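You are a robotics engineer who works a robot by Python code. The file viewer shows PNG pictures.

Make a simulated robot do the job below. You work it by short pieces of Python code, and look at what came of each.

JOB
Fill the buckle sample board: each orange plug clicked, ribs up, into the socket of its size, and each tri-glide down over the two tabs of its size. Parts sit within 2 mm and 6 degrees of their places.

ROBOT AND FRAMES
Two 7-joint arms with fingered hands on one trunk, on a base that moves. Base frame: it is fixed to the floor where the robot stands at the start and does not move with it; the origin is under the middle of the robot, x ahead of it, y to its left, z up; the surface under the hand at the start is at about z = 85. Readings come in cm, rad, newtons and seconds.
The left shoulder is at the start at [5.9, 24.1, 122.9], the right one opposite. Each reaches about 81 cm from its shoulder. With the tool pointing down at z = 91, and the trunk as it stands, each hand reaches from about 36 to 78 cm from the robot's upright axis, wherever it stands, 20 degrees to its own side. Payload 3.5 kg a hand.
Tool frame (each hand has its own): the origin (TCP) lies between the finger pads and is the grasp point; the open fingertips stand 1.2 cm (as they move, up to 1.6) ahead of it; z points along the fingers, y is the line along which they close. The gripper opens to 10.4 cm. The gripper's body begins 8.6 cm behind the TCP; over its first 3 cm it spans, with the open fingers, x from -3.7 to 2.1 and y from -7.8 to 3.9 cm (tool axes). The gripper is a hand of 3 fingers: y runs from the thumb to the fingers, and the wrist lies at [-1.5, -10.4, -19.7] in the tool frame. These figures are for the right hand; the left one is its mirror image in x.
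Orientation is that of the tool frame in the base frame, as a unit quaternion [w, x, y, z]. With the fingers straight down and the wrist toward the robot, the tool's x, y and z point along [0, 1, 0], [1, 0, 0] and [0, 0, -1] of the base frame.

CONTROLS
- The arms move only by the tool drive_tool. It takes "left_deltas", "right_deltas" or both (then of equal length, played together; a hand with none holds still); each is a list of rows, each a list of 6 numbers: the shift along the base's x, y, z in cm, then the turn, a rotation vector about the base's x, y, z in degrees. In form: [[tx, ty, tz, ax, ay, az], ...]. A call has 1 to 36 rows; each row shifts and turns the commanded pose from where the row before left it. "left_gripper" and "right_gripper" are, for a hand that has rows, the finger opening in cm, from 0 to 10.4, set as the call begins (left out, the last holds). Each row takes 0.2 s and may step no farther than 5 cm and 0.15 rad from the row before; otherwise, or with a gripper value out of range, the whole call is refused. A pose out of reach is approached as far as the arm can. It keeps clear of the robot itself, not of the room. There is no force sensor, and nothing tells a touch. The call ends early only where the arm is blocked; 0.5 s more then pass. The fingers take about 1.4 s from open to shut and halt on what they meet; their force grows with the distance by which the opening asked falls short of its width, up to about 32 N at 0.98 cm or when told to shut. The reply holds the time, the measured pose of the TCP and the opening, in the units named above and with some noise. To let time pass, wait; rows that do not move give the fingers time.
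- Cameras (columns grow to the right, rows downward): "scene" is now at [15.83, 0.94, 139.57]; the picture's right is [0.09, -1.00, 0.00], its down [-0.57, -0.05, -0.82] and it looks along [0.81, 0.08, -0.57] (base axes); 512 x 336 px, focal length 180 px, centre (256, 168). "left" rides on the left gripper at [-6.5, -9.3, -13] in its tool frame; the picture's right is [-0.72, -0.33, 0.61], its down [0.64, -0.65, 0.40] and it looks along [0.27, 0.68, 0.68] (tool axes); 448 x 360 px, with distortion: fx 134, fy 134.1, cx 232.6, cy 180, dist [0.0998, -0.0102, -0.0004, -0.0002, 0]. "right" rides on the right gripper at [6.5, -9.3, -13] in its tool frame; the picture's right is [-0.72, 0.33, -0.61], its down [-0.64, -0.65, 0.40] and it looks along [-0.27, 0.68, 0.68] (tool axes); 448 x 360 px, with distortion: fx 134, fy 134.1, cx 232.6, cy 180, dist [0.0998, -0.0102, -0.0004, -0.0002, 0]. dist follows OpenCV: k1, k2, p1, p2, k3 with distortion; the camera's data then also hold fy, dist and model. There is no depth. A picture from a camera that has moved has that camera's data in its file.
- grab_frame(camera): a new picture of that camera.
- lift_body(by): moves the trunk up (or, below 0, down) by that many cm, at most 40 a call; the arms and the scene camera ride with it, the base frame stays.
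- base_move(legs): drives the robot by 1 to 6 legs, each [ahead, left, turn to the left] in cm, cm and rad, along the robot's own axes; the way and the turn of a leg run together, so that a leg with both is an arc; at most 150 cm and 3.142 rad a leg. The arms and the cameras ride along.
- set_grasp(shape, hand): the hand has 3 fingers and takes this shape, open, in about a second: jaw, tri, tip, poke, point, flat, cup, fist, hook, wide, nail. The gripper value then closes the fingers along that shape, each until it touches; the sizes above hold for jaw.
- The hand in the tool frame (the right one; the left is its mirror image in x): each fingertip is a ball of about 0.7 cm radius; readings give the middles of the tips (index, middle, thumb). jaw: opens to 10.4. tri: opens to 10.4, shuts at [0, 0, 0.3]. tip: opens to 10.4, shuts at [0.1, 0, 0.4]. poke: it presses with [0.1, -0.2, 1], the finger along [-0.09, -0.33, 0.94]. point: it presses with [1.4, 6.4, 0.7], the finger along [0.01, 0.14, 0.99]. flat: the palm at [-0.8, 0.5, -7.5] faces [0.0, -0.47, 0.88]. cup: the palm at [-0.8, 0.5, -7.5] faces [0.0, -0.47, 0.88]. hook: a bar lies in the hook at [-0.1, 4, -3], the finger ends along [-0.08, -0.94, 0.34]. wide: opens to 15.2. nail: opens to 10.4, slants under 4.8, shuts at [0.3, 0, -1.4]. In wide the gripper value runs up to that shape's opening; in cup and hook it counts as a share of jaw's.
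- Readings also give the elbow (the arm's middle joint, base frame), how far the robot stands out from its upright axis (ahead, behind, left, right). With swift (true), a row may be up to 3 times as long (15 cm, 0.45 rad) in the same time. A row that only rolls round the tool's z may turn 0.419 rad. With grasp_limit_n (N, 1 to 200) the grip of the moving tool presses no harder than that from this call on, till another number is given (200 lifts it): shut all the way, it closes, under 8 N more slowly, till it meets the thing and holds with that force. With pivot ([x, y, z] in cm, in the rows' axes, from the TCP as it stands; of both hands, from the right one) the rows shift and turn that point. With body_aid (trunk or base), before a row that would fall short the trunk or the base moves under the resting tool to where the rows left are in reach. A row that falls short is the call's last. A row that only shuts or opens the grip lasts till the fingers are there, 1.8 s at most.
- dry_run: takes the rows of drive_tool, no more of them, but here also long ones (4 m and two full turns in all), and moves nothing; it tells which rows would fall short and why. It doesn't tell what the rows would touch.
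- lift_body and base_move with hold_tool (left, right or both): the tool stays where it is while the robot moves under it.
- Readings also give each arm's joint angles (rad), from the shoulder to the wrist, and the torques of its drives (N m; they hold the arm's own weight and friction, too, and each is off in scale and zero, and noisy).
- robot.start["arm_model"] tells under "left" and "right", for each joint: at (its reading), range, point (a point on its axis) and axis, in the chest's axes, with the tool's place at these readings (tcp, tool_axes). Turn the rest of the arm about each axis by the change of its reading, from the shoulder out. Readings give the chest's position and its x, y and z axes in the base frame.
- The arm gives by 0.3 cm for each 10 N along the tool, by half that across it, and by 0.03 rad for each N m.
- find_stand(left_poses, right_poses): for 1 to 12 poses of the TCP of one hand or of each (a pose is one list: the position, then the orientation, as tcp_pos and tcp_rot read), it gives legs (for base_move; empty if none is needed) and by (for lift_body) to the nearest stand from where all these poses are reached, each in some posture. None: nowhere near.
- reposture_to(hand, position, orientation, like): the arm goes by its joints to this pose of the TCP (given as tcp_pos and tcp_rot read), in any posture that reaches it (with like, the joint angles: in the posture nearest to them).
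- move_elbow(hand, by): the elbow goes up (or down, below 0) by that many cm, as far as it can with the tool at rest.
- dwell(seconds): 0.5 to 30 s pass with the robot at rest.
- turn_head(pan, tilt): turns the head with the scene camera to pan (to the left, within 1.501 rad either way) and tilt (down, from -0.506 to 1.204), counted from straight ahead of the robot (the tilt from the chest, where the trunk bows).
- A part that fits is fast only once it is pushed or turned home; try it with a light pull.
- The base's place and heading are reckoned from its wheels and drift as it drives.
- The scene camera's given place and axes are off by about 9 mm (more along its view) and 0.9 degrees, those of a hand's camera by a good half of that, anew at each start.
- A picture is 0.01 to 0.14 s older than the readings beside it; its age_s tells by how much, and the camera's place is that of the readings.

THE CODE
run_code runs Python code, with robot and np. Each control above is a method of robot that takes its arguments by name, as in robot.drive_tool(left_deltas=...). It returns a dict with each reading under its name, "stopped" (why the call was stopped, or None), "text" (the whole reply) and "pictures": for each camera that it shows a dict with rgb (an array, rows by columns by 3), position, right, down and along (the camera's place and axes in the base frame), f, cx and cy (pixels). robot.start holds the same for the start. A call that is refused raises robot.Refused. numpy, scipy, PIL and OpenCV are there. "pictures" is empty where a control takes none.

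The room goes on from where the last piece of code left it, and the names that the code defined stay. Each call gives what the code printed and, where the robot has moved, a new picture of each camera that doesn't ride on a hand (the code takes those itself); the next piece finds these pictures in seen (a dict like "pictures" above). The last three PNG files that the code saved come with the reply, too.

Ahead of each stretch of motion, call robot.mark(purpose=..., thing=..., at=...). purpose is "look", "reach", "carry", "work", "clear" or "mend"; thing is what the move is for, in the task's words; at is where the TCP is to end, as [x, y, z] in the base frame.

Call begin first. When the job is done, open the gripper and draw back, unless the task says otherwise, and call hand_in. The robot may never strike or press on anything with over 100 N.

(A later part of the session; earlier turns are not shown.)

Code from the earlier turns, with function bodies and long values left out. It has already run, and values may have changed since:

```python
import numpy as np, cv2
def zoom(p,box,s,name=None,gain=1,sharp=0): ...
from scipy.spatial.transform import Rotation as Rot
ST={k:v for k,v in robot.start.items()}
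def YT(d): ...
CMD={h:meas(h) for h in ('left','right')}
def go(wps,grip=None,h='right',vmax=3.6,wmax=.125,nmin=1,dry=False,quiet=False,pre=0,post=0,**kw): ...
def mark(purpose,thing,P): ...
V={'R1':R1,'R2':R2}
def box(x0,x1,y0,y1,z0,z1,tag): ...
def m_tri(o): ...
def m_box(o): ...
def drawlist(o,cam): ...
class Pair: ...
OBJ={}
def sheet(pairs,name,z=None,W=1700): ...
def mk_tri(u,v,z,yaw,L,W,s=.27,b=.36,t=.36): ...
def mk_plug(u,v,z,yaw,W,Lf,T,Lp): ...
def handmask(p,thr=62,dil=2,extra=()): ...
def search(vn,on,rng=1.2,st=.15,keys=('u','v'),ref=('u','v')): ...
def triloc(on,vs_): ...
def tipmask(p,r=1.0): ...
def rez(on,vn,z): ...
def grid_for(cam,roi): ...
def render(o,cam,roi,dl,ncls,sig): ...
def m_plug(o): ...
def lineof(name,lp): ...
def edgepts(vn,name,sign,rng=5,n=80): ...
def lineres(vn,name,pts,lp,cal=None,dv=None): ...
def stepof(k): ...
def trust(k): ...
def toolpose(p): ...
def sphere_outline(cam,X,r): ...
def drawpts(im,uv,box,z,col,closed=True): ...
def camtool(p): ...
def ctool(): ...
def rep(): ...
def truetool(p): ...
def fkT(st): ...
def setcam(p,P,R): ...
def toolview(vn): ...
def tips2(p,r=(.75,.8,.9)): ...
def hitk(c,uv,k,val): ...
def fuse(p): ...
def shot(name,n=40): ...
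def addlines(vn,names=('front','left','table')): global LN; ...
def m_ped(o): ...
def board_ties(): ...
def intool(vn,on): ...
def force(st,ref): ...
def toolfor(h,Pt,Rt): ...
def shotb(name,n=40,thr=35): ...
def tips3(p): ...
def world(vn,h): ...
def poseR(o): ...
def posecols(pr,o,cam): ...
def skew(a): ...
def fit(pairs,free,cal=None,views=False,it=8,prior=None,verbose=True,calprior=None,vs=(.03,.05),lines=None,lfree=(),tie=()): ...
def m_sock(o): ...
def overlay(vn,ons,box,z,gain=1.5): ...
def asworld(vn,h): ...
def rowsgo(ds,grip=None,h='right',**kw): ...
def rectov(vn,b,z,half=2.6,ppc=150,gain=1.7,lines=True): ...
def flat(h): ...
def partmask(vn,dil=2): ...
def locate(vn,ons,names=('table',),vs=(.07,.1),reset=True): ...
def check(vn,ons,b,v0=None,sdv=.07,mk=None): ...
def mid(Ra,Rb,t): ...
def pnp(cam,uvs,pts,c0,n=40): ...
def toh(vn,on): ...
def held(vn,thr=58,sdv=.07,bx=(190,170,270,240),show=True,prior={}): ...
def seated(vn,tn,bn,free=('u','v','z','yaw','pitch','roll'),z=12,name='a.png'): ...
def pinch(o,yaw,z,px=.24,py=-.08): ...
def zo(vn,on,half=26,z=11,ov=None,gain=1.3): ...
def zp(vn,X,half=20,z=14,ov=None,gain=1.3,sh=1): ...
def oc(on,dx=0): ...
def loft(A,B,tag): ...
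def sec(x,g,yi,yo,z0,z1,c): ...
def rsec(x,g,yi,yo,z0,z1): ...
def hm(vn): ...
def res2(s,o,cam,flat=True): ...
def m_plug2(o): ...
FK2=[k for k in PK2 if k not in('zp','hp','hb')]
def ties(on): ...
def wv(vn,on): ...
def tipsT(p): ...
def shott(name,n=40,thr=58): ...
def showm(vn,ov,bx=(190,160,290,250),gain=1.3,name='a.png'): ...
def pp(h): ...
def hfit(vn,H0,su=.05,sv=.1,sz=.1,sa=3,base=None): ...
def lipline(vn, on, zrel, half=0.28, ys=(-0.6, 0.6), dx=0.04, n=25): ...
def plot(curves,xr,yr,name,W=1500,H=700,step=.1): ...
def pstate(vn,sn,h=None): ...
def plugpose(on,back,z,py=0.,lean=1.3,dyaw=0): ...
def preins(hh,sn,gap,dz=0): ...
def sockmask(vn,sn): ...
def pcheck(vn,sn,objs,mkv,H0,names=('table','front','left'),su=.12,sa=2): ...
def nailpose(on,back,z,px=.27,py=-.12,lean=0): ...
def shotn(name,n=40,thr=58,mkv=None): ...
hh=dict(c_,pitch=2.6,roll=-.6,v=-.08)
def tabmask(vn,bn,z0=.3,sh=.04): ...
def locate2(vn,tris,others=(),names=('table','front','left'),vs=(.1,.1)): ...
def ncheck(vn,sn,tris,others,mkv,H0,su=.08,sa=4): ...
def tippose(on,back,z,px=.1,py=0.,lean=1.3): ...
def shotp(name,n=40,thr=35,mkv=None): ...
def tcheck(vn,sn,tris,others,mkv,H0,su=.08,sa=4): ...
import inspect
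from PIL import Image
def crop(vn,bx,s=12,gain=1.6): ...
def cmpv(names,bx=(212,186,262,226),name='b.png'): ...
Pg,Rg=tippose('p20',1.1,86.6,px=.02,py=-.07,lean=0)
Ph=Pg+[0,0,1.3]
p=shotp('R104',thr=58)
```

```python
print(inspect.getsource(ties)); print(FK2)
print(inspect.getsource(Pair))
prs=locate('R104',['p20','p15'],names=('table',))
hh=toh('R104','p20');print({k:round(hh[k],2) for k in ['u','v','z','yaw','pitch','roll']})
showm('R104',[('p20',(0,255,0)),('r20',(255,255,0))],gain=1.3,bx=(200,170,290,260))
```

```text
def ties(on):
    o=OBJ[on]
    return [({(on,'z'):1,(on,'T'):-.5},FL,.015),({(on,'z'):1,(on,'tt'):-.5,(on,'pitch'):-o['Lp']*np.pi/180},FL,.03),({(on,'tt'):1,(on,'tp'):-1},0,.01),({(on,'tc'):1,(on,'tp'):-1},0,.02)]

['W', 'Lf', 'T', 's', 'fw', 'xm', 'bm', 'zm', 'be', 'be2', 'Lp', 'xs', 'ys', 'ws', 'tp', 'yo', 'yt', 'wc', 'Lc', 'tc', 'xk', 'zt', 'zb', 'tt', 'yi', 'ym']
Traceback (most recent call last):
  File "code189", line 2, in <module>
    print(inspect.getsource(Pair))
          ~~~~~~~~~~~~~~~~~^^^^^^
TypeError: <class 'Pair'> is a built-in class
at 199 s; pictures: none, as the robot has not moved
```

```python
prs=locate('R104',['p20','p15'],names=('table',))
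hh=toh('R104','p20');print({k:round(hh[k],2) for k in ['u','v','z','yaw','pitch','roll']})
showm('R104',[('p20',(0,255,0)),('r20',(255,255,0))],gain=1.3,bx=(200,170,290,260))
pr=[Pair(v,'p15') for v in ['R5','R18','R25','R30','R42','R72','R104']]
sheet(pr,'b.png')
```

```text
lines [0.06]
R104 [-0.02  0.06  0.01 -0.08  0.12 -0.08]; cost 49.3 rms [('R104', 'p20', 4.1), ('R104', 'p15', 3.4)]
tool [ 55.01 -31.59  87.73] minus cmd [ 0.04  0.02 -0.17]
{'u': np.float64(1.07), 'v': np.float64(-0.03), 'z': np.float64(-1.95), 'yaw': np.float64(0.08), 'pitch': np.float64(3.04), 'roll': np.float64(-0.3)}
at 199 s; pictures: a.png, b.png
```

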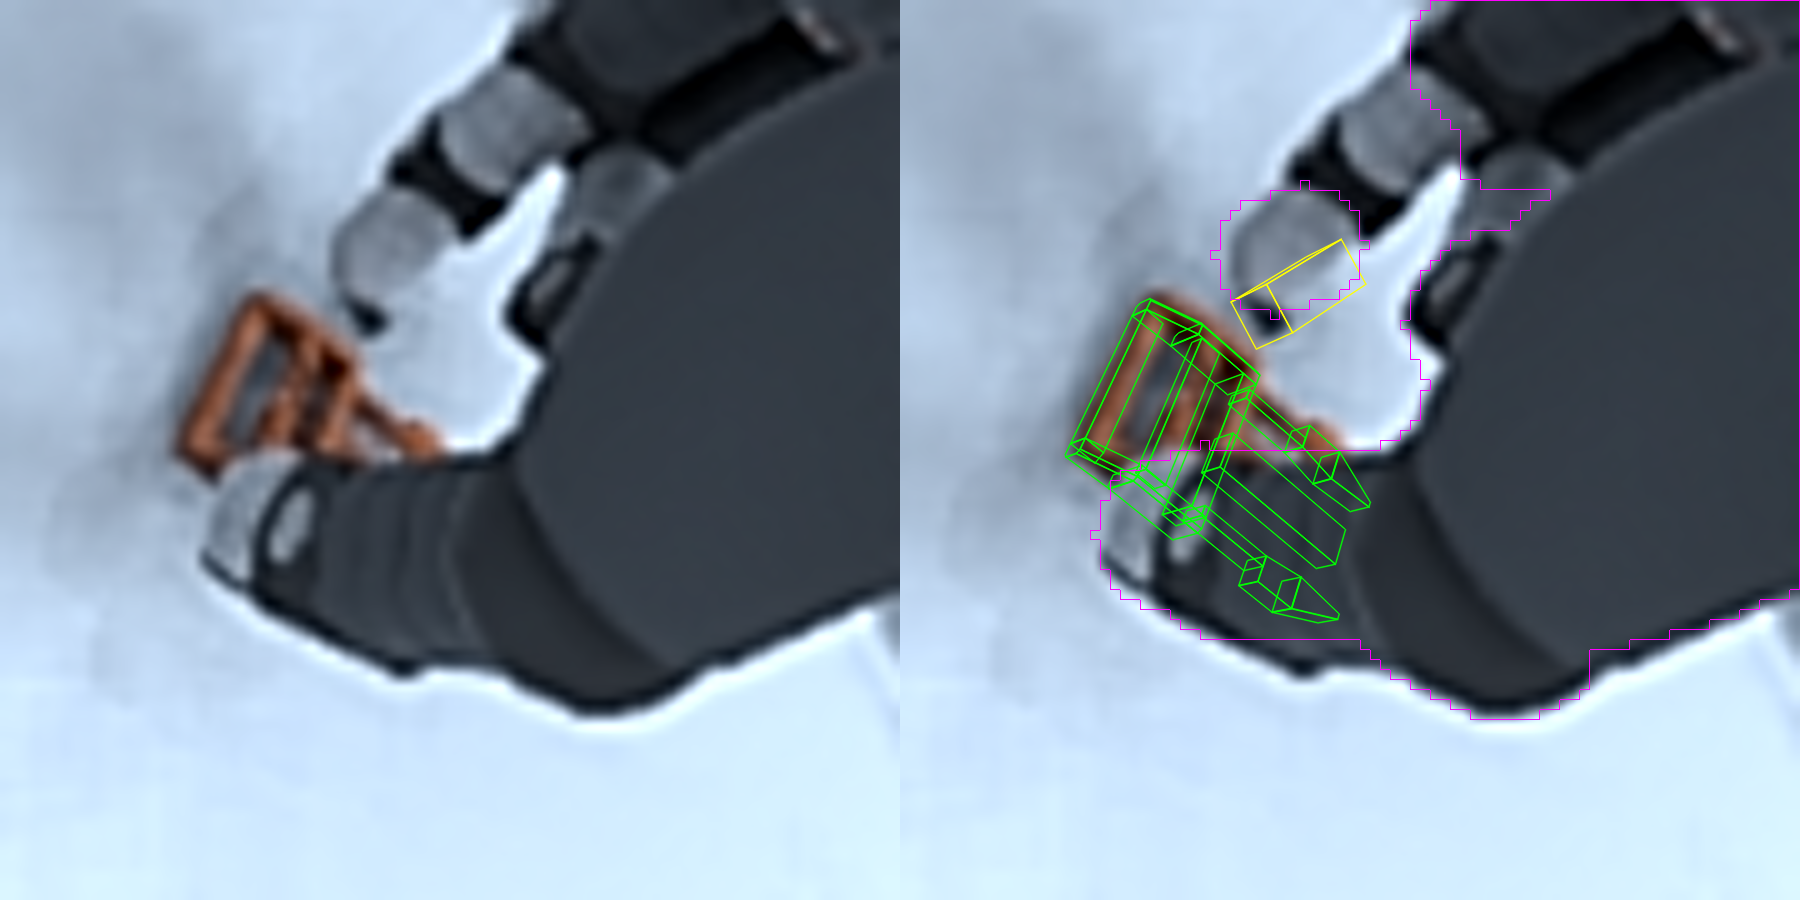

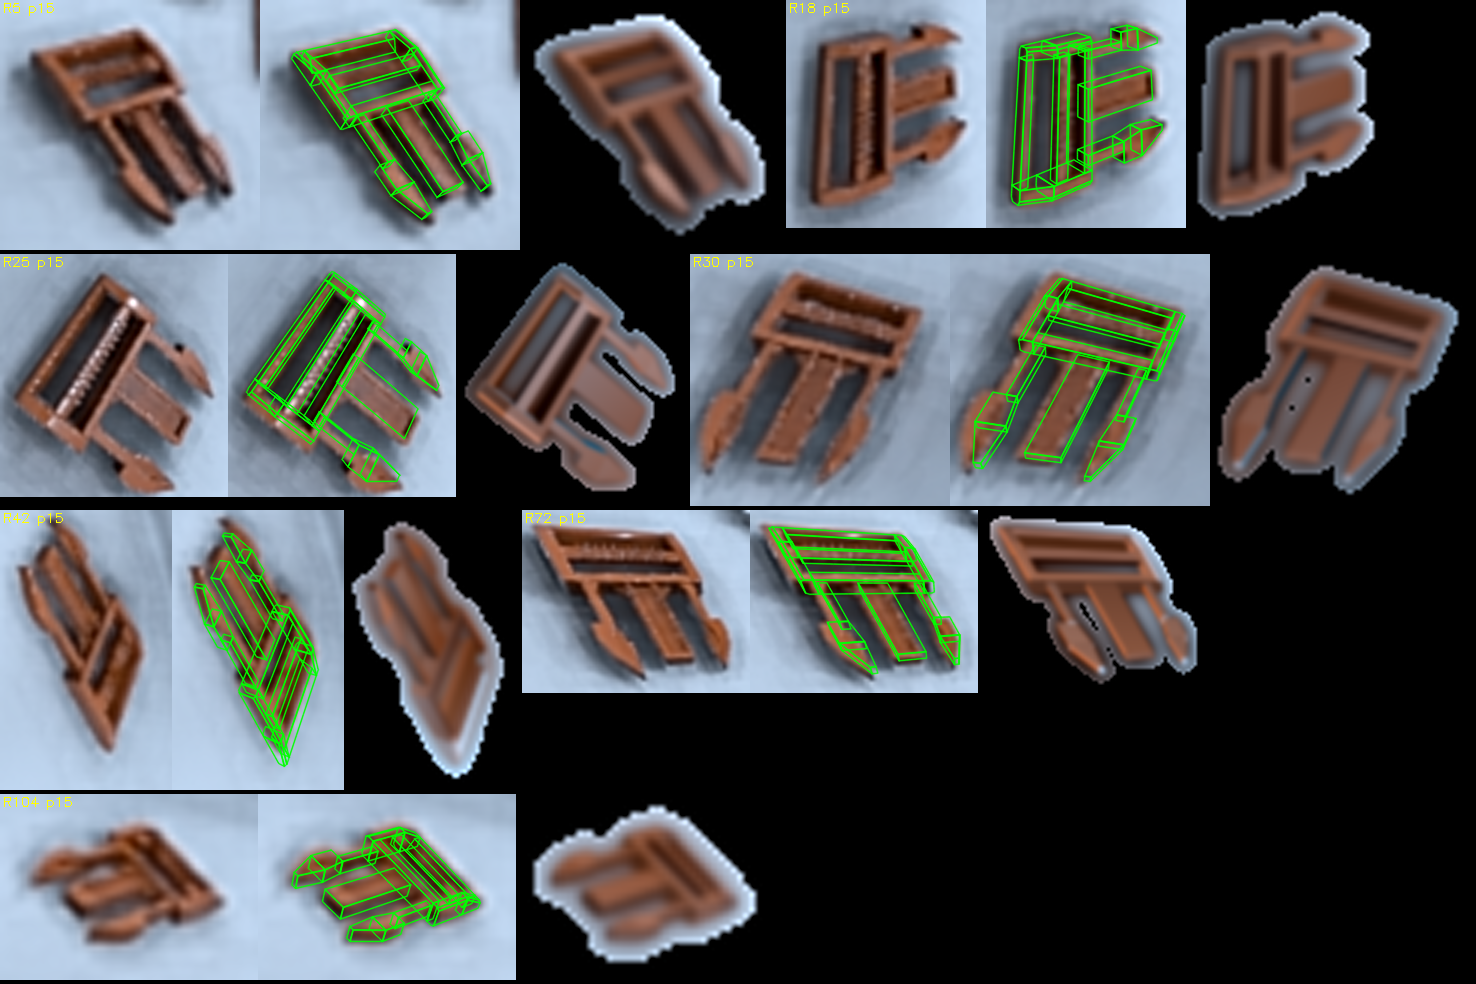

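```python
vs15=['R5','R18','R25','R30','R42','R72']
pr=[Pair(v,'p15') for v in vs15]
o=OBJ['p15'];pri={('p15',k):(o[k],.06) for k in FK2}
fit(pr,{'p15':['u','v','z','yaw','pitch']+FK2},views=True,vs=(.05,.08),it=10,prior=pri,tie=ties('p15'))
sheet(pr,'b.png')
prs=locate('R104',['p20','p15'],names=('table',))
hh=toh('R104','p20');print({k:round(float(hh[k]),2) for k in ['u','v','z','yaw','pitch','roll']})
sheet(prs,'a.png',z=12)
```

```text
p15 u=55.77(0.03) v=-47.80(0.02) z=85.76(0.01) yaw=23.19(0.10) pitch=3.51(0.38) W=1.98(0.01) Lf=1.53(0.01) T=0.53(0.02) s=0.19(0.01) fw=0.19(0.01) xm=0.75(0.01) bm=0.30(0.02) zm=0.23(0.02) be=0.15(0.02) be2=0.39(0.02) Lp=2.17(0.02) xs=1.00(0.02) ys=0.71(0.00) ws=0.13(0.01) tp=0.33(0.02) yo=0.94(0.01) yt=0.66(0.01) wc=0.44(0.01) Lc=1.95(0.02) tc=0.33(0.02) xk=0.96(0.03) zt=-0.02(0.02) zb=-0.26(0.03) tt=0.33(0.02) yi=0.58(0.01) ym=0.94(0.01)
R5 [-0.02  0.01 -0.03 -0.   -0.02 -0.01]; R18 [-0.04  0.01 -0.02 -0.03 -0.    0.03]; R25 [-0.05  0.06  0.02 -0.01 -0.02  0.02]; R30 [-0.05  0.07  0.   -0.04 -0.02 -0.02]; R42 [ 0.01  0.09 -0.09 -0.1   0.02  0.  ]; R72 [ 0.04  0.02  0.02  0.    0.03 -0.02]; cost 604.5 rms [('R5', 'p15', 4.0), ('R18', 'p15', 3.3), ('R25', 'p15', 3.8), ('R30', 'p15', 3.8), ('R42', 'p15', 3.6), ('R72', 'p15', 4.5)]
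lines [0.07]
R104 [-0.04  0.08 -0.1  -0.04  0.07 -0.12]; cost 45.3 rms [('R104', 'p20', 3.7), ('R104', 'p15', 3.3)]
tool [ 55.11 -31.59  87.78] minus cmd [ 0.14  0.01 -0.12]
{'u': 1.12, 'v': 0.05, 'z': -2.0, 'yaw': 0.01, 'pitch': 3.03, 'roll': -0.28}
at 199 s; pictures: b.png, a.png
```

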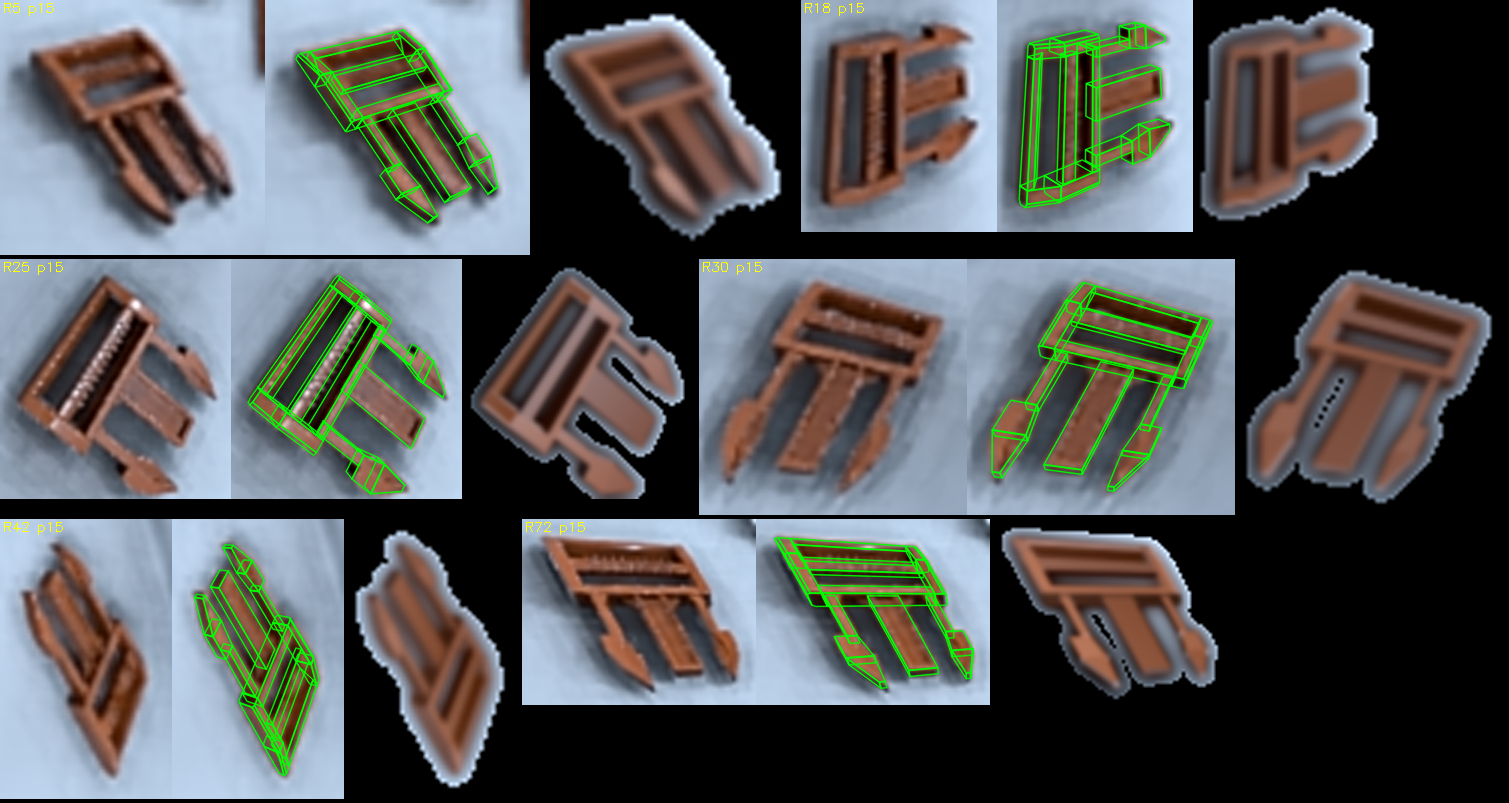

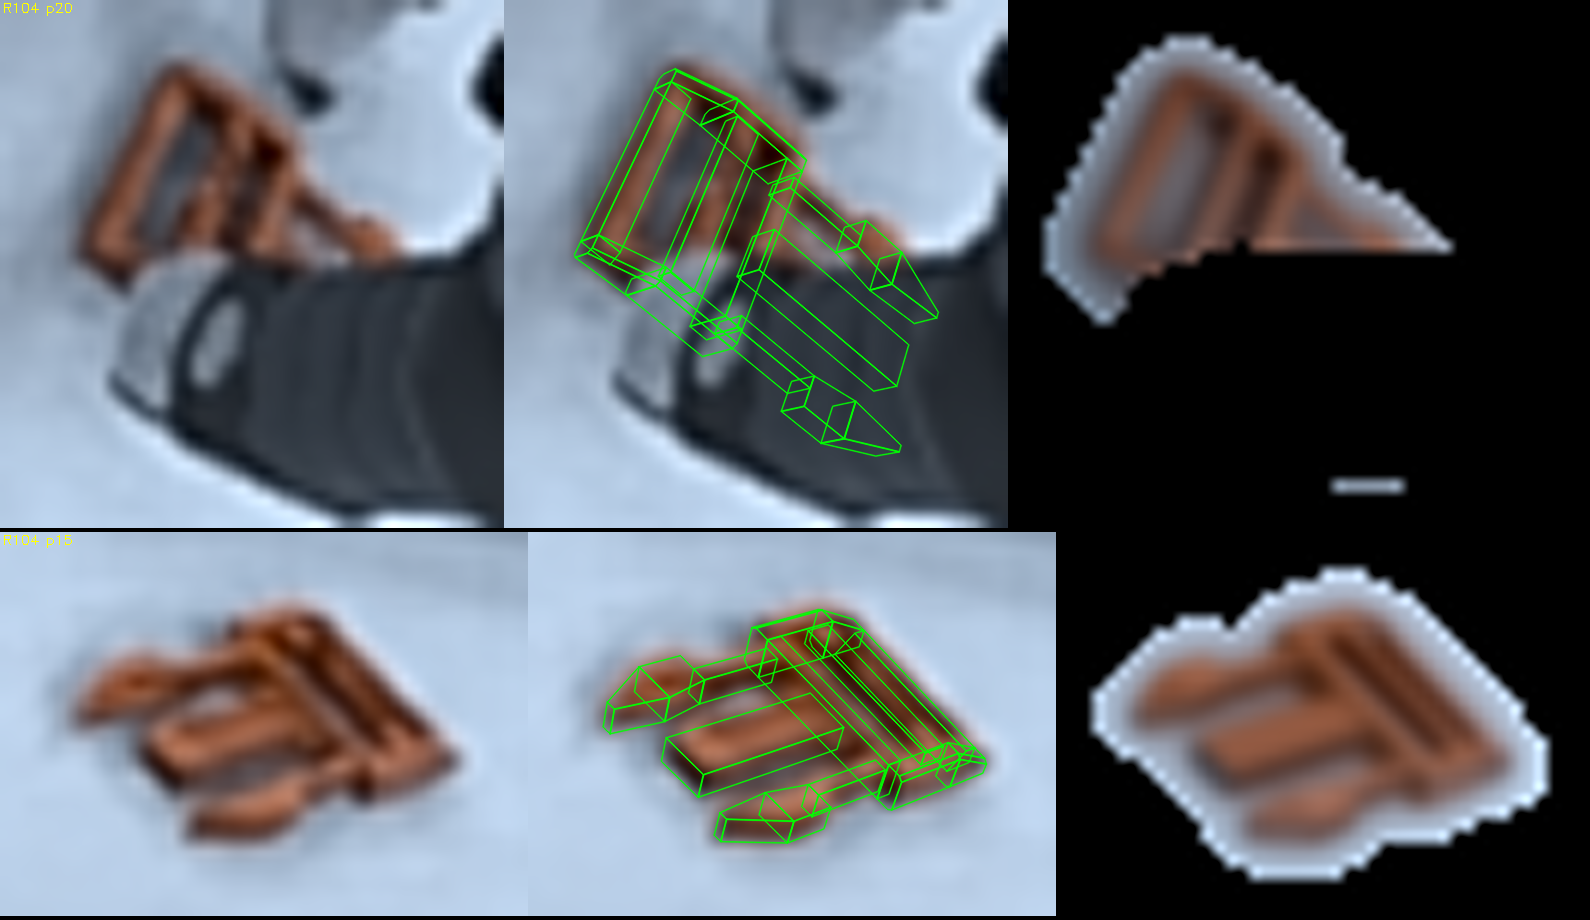

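```python
P,R=CMD['right'];d=R@np.array([0,.19,0])
rowsgo([[d[0],d[1],-.2],[0,0,-.5],[0,0,-.35],[0,0,-.17]])
print(force(ST,V['R104']['st']),ST['right_fingertips'])
p=shotp('R105',thr=58)
prs=locate('R105',['p20','p15'],names=('table',))
hh=toh('R105','p20');print({k:round(float(hh[k]),2) for k in ['u','v','z','yaw','pitch','roll']})
showm('R105',[('p20',(0,255,0)),('r20',(255,255,0))],gain=1.3,bx=(200,170,290,260))
```

```text
t 199.7 stop None P [ 54.79 -31.76  86.53] yaw -151.6 err [-0.01 -0.06 -0.15] [-0.1  0.2 -0.2] open 2.73
[ 0.  -0.1  2. ] [[-0.01, 1.98, 0.39], [-0.87, -0.4, -4.72], [-0.01, -2.28, 0.25]]
lines [0.1]
R105 [-0.02  0.04 -0.1  -0.01  0.1  -0.11]; cost 57.4 rms [('R105', 'p20', 4.4), ('R105', 'p15', 3.5)]
tool [ 54.87 -31.78  86.68] minus cmd [ 0.07 -0.08 -0.  ]
{'u': 1.18, 'v': -0.24, 'z': -0.89, 'yaw': 0.06, 'pitch': 2.87, 'roll': -0.33}
at 200 s; pictures: scene, a.png
```

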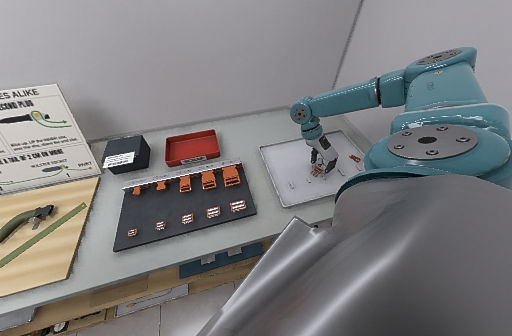

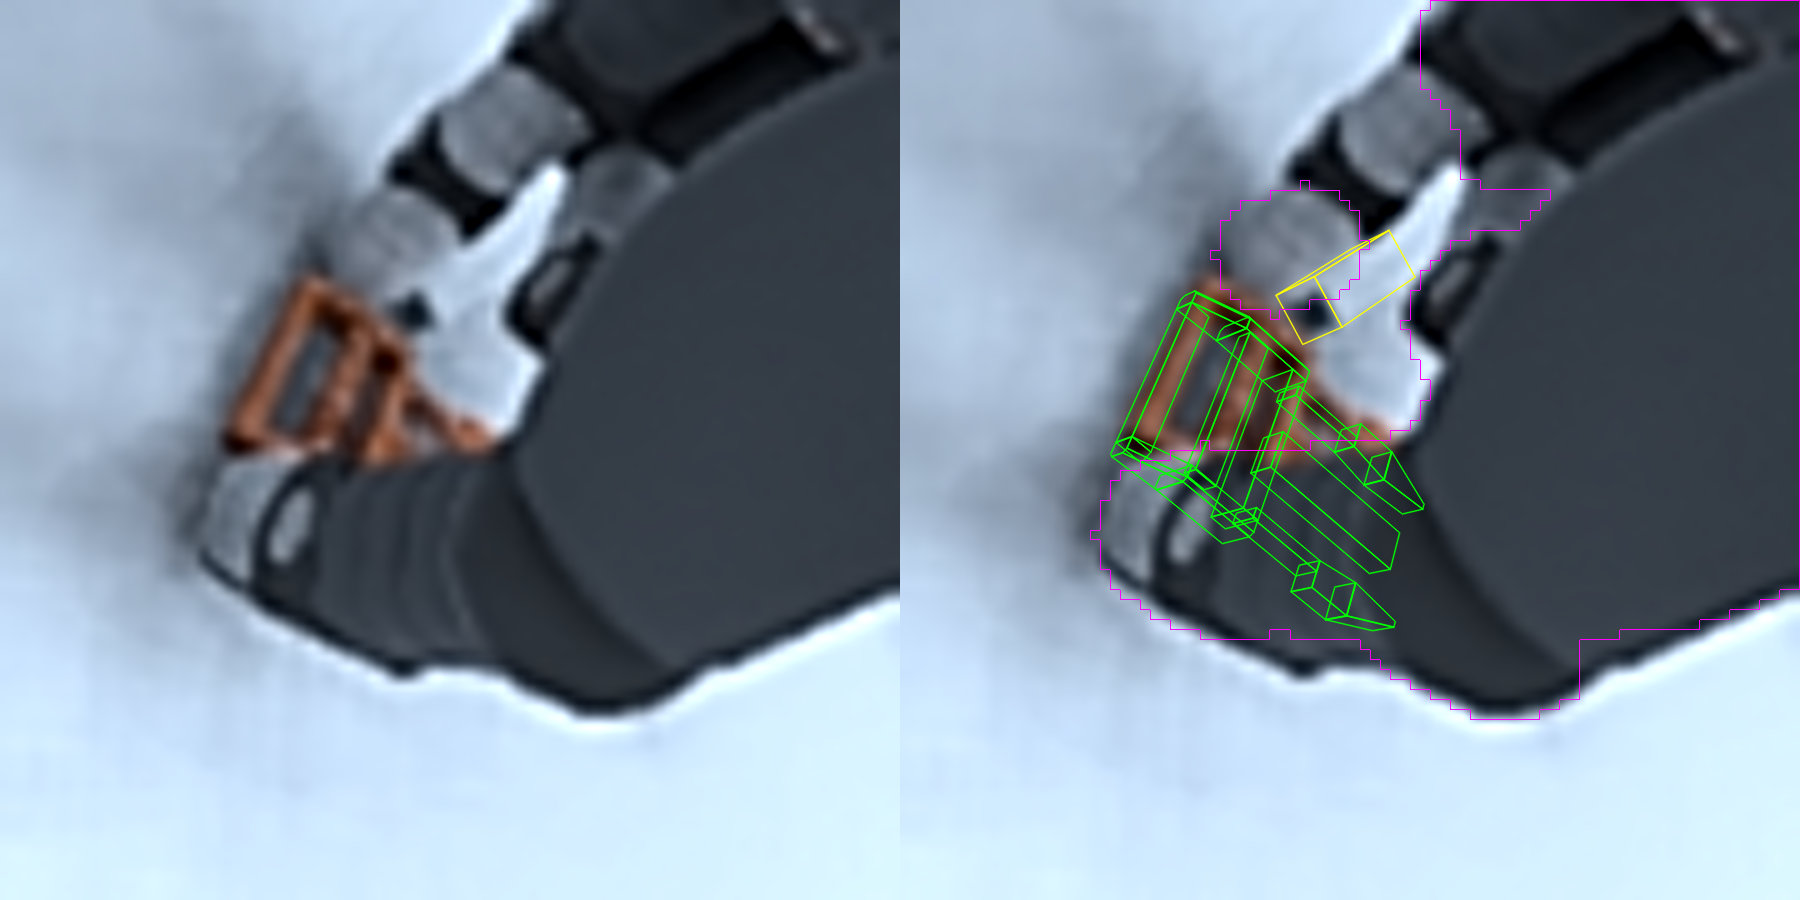

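```python
OBJ['p20_0']=dict(OBJ['p20'])
for vn in ['R104','R105']:
    OBJ['tmp']=dict(OBJ['p20_0']);pr=Pair(vn,'tmp',w=2.5)
    fit([pr],{'tmp':['u','v','yaw']},it=8)
    hh=toh(vn,'tmp');print({k:round(float(hh[k]),2) for k in ['u','v','z','yaw','pitch','roll']})
sheet([pr],'a.png',z=14)
cmpv(['R104','R105'],bx=(212,186,262,236))
```

```text
tmp u=54.41(0.02) v=-30.66(0.01) yaw=118.56(0.55)
cost 85.2 rms [('R104', 'tmp', 3.1)]
{'u': 1.14, 'v': 0.16, 'z': -2.0, 'yaw': -0.01, 'pitch': 3.03, 'roll': -0.28}
tmp u=54.29(0.02) v=-30.72(0.01) yaw=116.88(0.53)
cost 76.6 rms [('R105', 'tmp', 3.0)]
{'u': 1.21, 'v': -0.0, 'z': -0.89, 'yaw': -1.65, 'pitch': 2.86, 'roll': -0.34}
at 200 s; pictures: a.png, b.png
```

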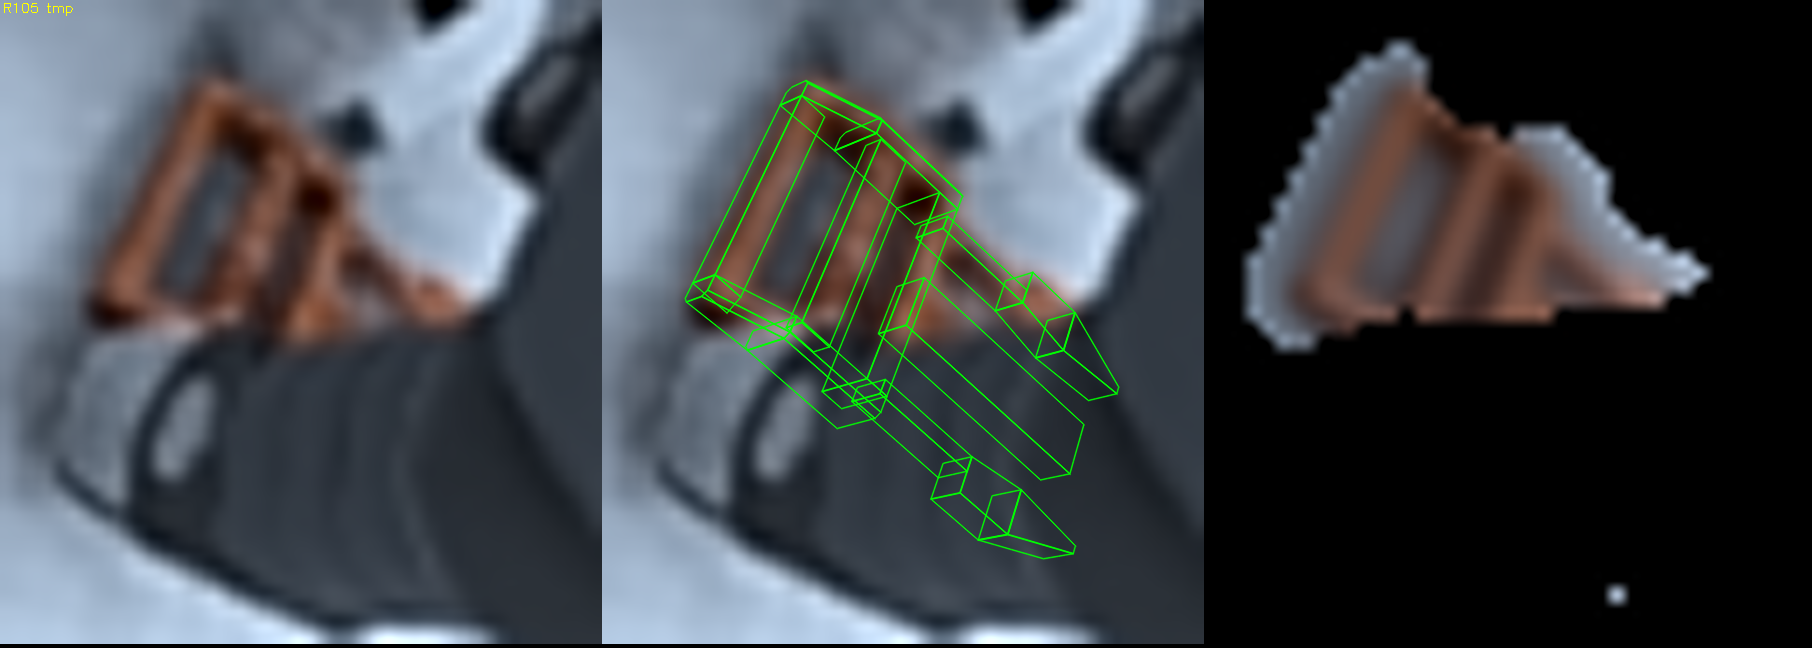

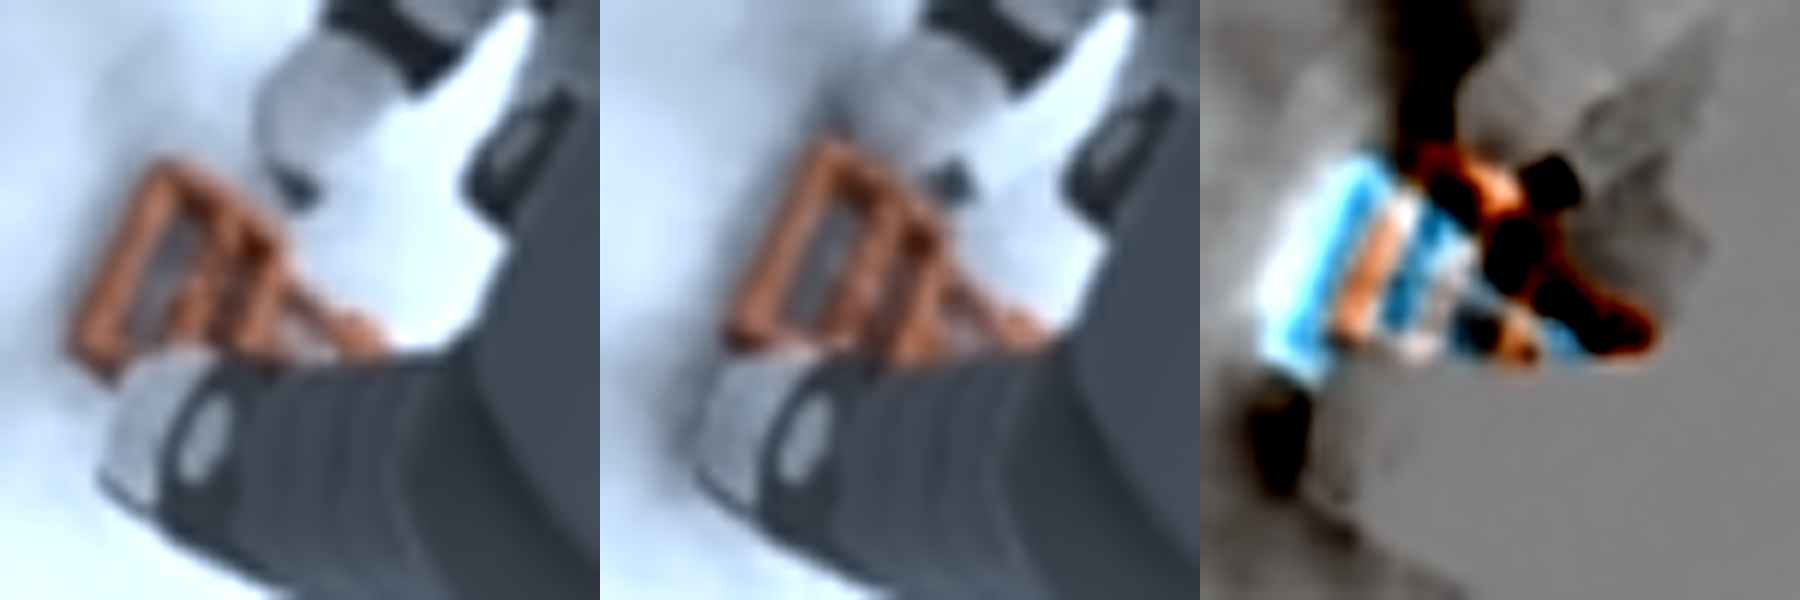

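```python
rowsgo([[0,0,-.13]])
print(force(ST,V['R104']['st']),ST['right_fingertips'])
rowsgo([[0,0,0]],grip=0,grasp_limit_n=10)
print(force(ST,V['R104']['st']),ST['right_fingertips'])
p=shotp('R106',thr=58)
prs=locate('R106',['p15'],names=('table',))
OBJ['tmp']=dict(OBJ['p20_0'],u=54.29,v=-30.72);pr=Pair('R106','tmp',w=2.5)
fit([pr],{'tmp':['u','v','yaw']},it=8)
hh=toh('R106','tmp');print({k:round(float(hh[k]),2) for k in ['u','v','z','yaw','pitch','roll']})
sheet([pr],'a.png',z=14)
cmpv(['R105','R106'],bx=(212,186,262,236))
```

```text
t 200.3 stop None P [ 54.81 -31.77  86.5 ] yaw -151.6 err [ 0.01 -0.07 -0.05] [-0.1  0.2 -0.2] open 2.74
[ 0.3 -0.3 10.2] [[-0.01, 1.98, 0.39], [-0.87, -0.4, -4.72], [-0.01, -2.28, 0.25]]
t 201.0 stop None P [ 54.72 -32.05  86.73] yaw -151.6 err [-0.08 -0.35  0.18] [-0.4  0.4 -0.2] open 2.18
[-1.3 -1.1  8.7] [[-0.06, 1.94, 0.38], [-0.85, -0.4, -4.76], [0.03, -1.93, 0.19]]
lines [0.09]
R106 [-0.    0.1  -0.03 -0.05  0.06 -0.12]; cost 31.9 rms [('R106', 'p15', 3.6)]
tool [ 54.75 -31.93  86.67] minus cmd [-0.05 -0.23  0.12]
tmp u=54.14(0.02) v=-30.84(0.01) yaw=115.15(0.76)
cost 72.4 rms [('R106', 'tmp', 3.2)]
{'u': 1.25, 'v': 0.01, 'z': -0.88, 'yaw': -3.41, 'pitch': 2.72, 'roll': -0.49}
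at 201 s; pictures: scene, a.png, b.png
```

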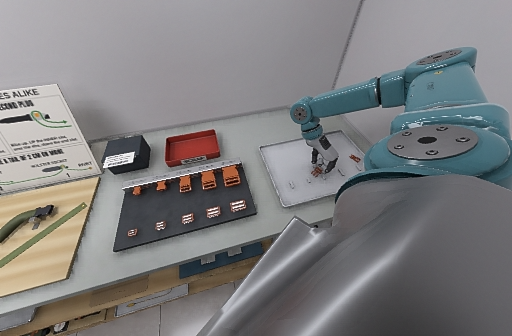

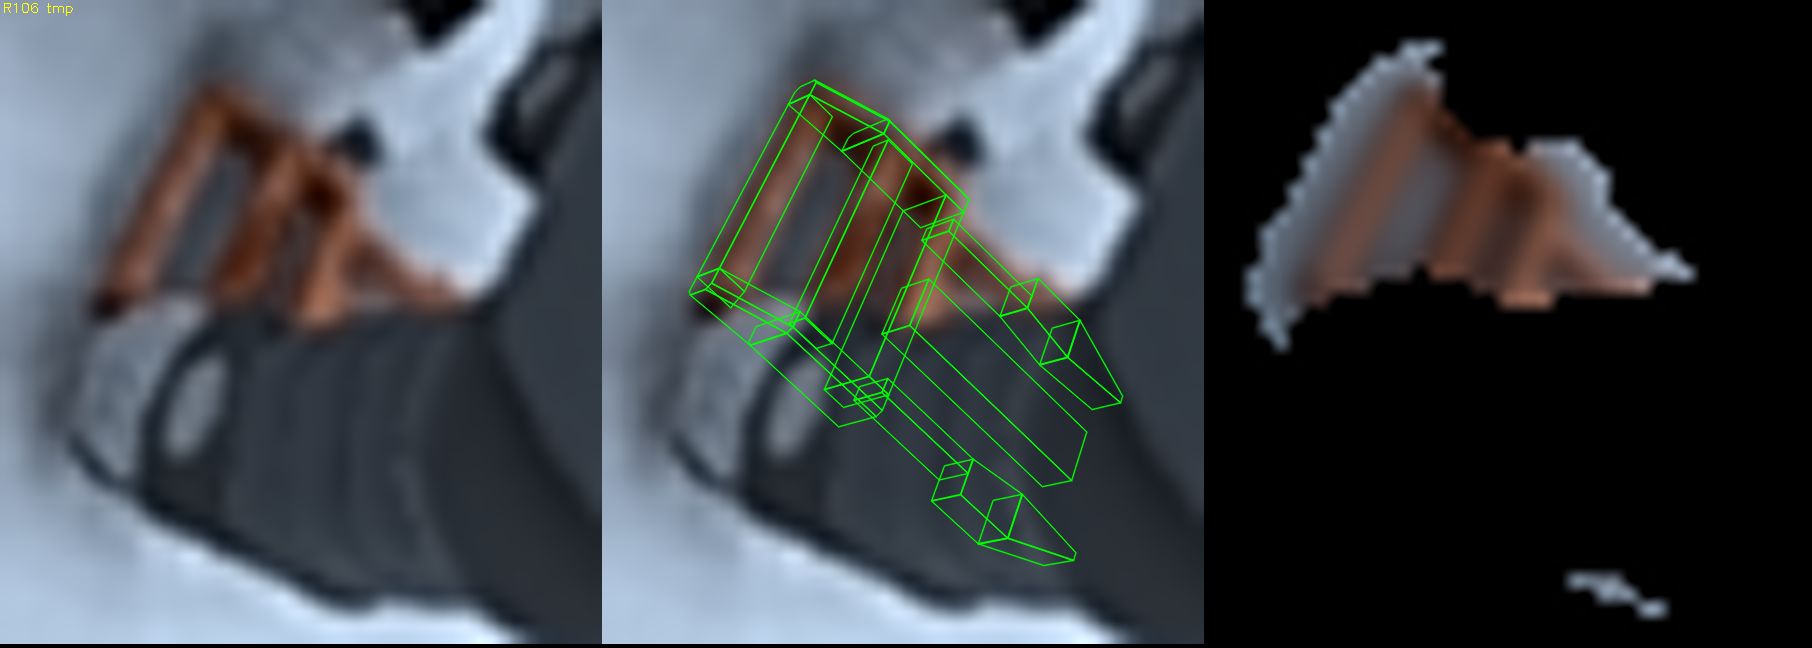

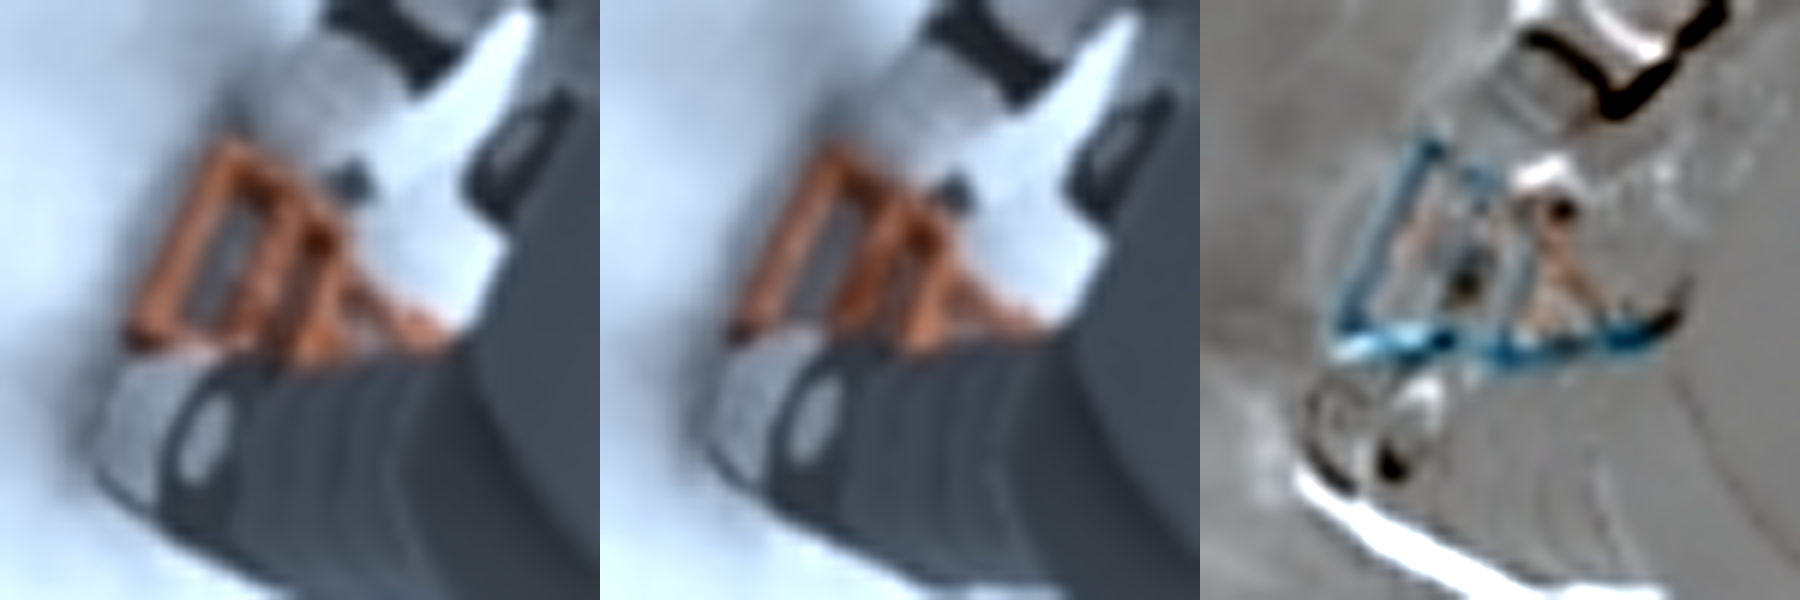

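```python
rowsgo([[-.03,-.04,.12],[-.02,-.03,.08],[0,0,0]])
print(force(ST,V['R104']['st']),ST['right_fingertips'])
p=shotp('R107',thr=58)
prs=locate('R107',['p15'],names=('table',))
pr=Pair('R107','tmp',w=2.5)
fit([pr],{'tmp':['u','v','yaw']},it=8)
hh=toh('R107','tmp');print({k:round(float(hh[k]),2) for k in ['u','v','z','yaw','pitch','roll']})
sheet([pr],'a.png',z=14)
cmpv(['R106','R107'],bx=(212,186,262,236))
```

```text
t 202.0 stop None P [ 54.7  -32.03  86.71] yaw -151.7 err [-0.05 -0.26 -0.04] [-0.2  0.1 -0.3] open 2.13
[-0.  -0.5  3.9] [[-0.04, 1.76, 0.37], [-0.77, -0.36, -5.64], [0.01, -1.87, 0.24]]
lines [0.08]
R107 [-0.01  0.1  -0.04 -0.04  0.06 -0.15]; cost 33.5 rms [('R107', 'p15', 3.7)]
tool [ 54.71 -31.93  86.65] minus cmd [-0.04 -0.16 -0.1 ]
tmp u=54.08(0.02) v=-30.86(0.02) yaw=116.20(0.87)
cost 61.7 rms [('R107', 'tmp', 3.1)]
{'u': 1.23, 'v': 0.04, 'z': -0.87, 'yaw': -2.31, 'pitch': 2.84, 'roll': -0.24}
at 202 s; pictures: scene, a.png, b.png
```

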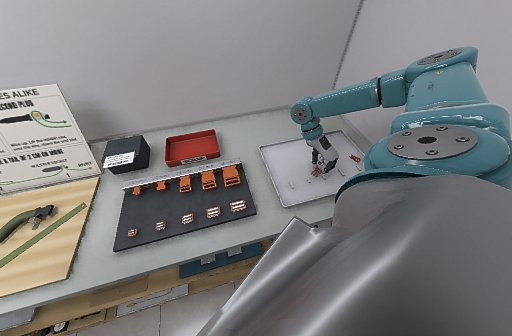

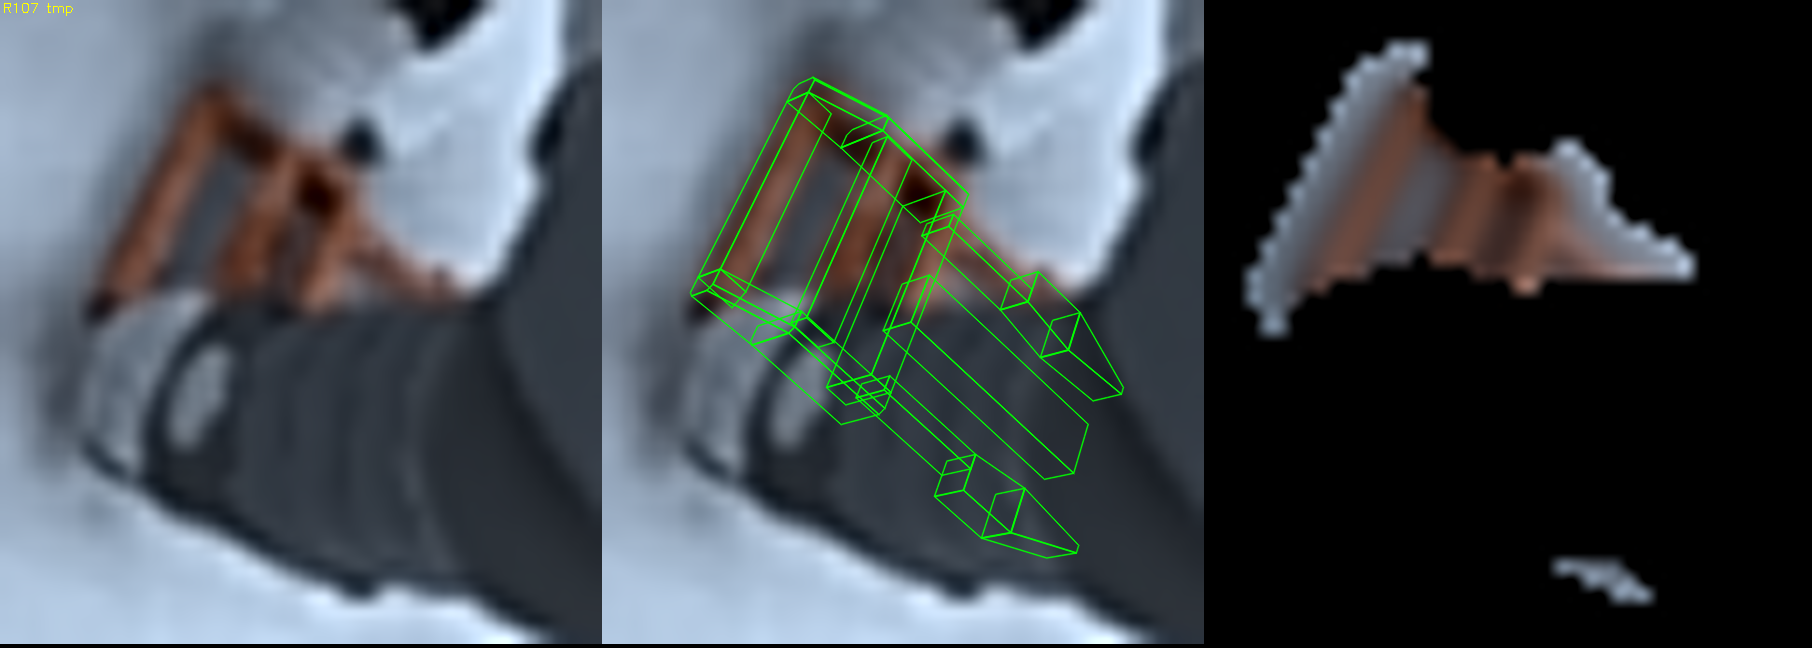

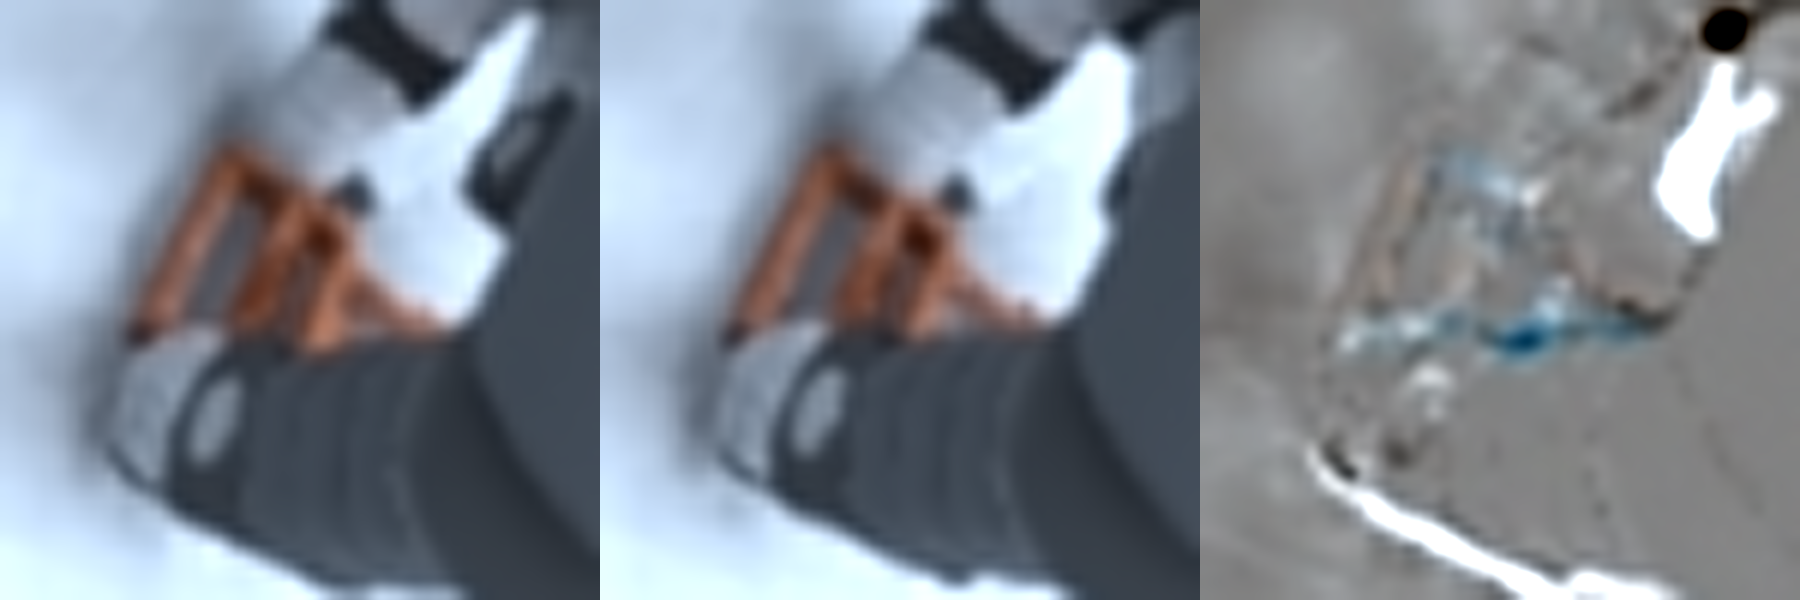

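```python
H20=toh('R107','tmp')
Pt,Rt=preins(H20,'s20',.6,dz=.1)
mark('carry','20 mm plug',Pt)
rowsgo([[0,0,.2],[0,0,.4],[0,0,.7],[0,0,.7]])
print(ST['right_fingertips'])
p=shotp('R108',thr=58)
h=hfit('R108',H20,su=.08,sa=4)
showm('R108',[(asworld('R108',OBJ['h']),(0,255,0))],gain=1.3,bx=(200,170,290,260))
cmpv(['R107','R108'],bx=(212,186,262,236))
```

```text
[55.35 22.1  89.22] [ 2.  -2.8  0.1]
t 203.3 stop None P [ 54.66 -31.89  88.59] yaw -151.7 err [-0.09 -0.12 -0.16] [-0.   0.2 -0.3] open 1.47
[[0.13, 1.21, 0.26], [-0.79, -0.2, -5.9], [-0.02, -1.6, 0.29]]
h u=1.31(0.04) v=-0.19(0.05) z=-0.98(0.07) yaw=2.20(1.23) pitch=1.88(2.12) roll=5.45(2.28)
cost 68.2 rms [('R108h', 'h', 3.4)]
tip in hand [ 3.92 -0.09 -1.07]
at 203 s; pictures: scene, a.png, b.png
```

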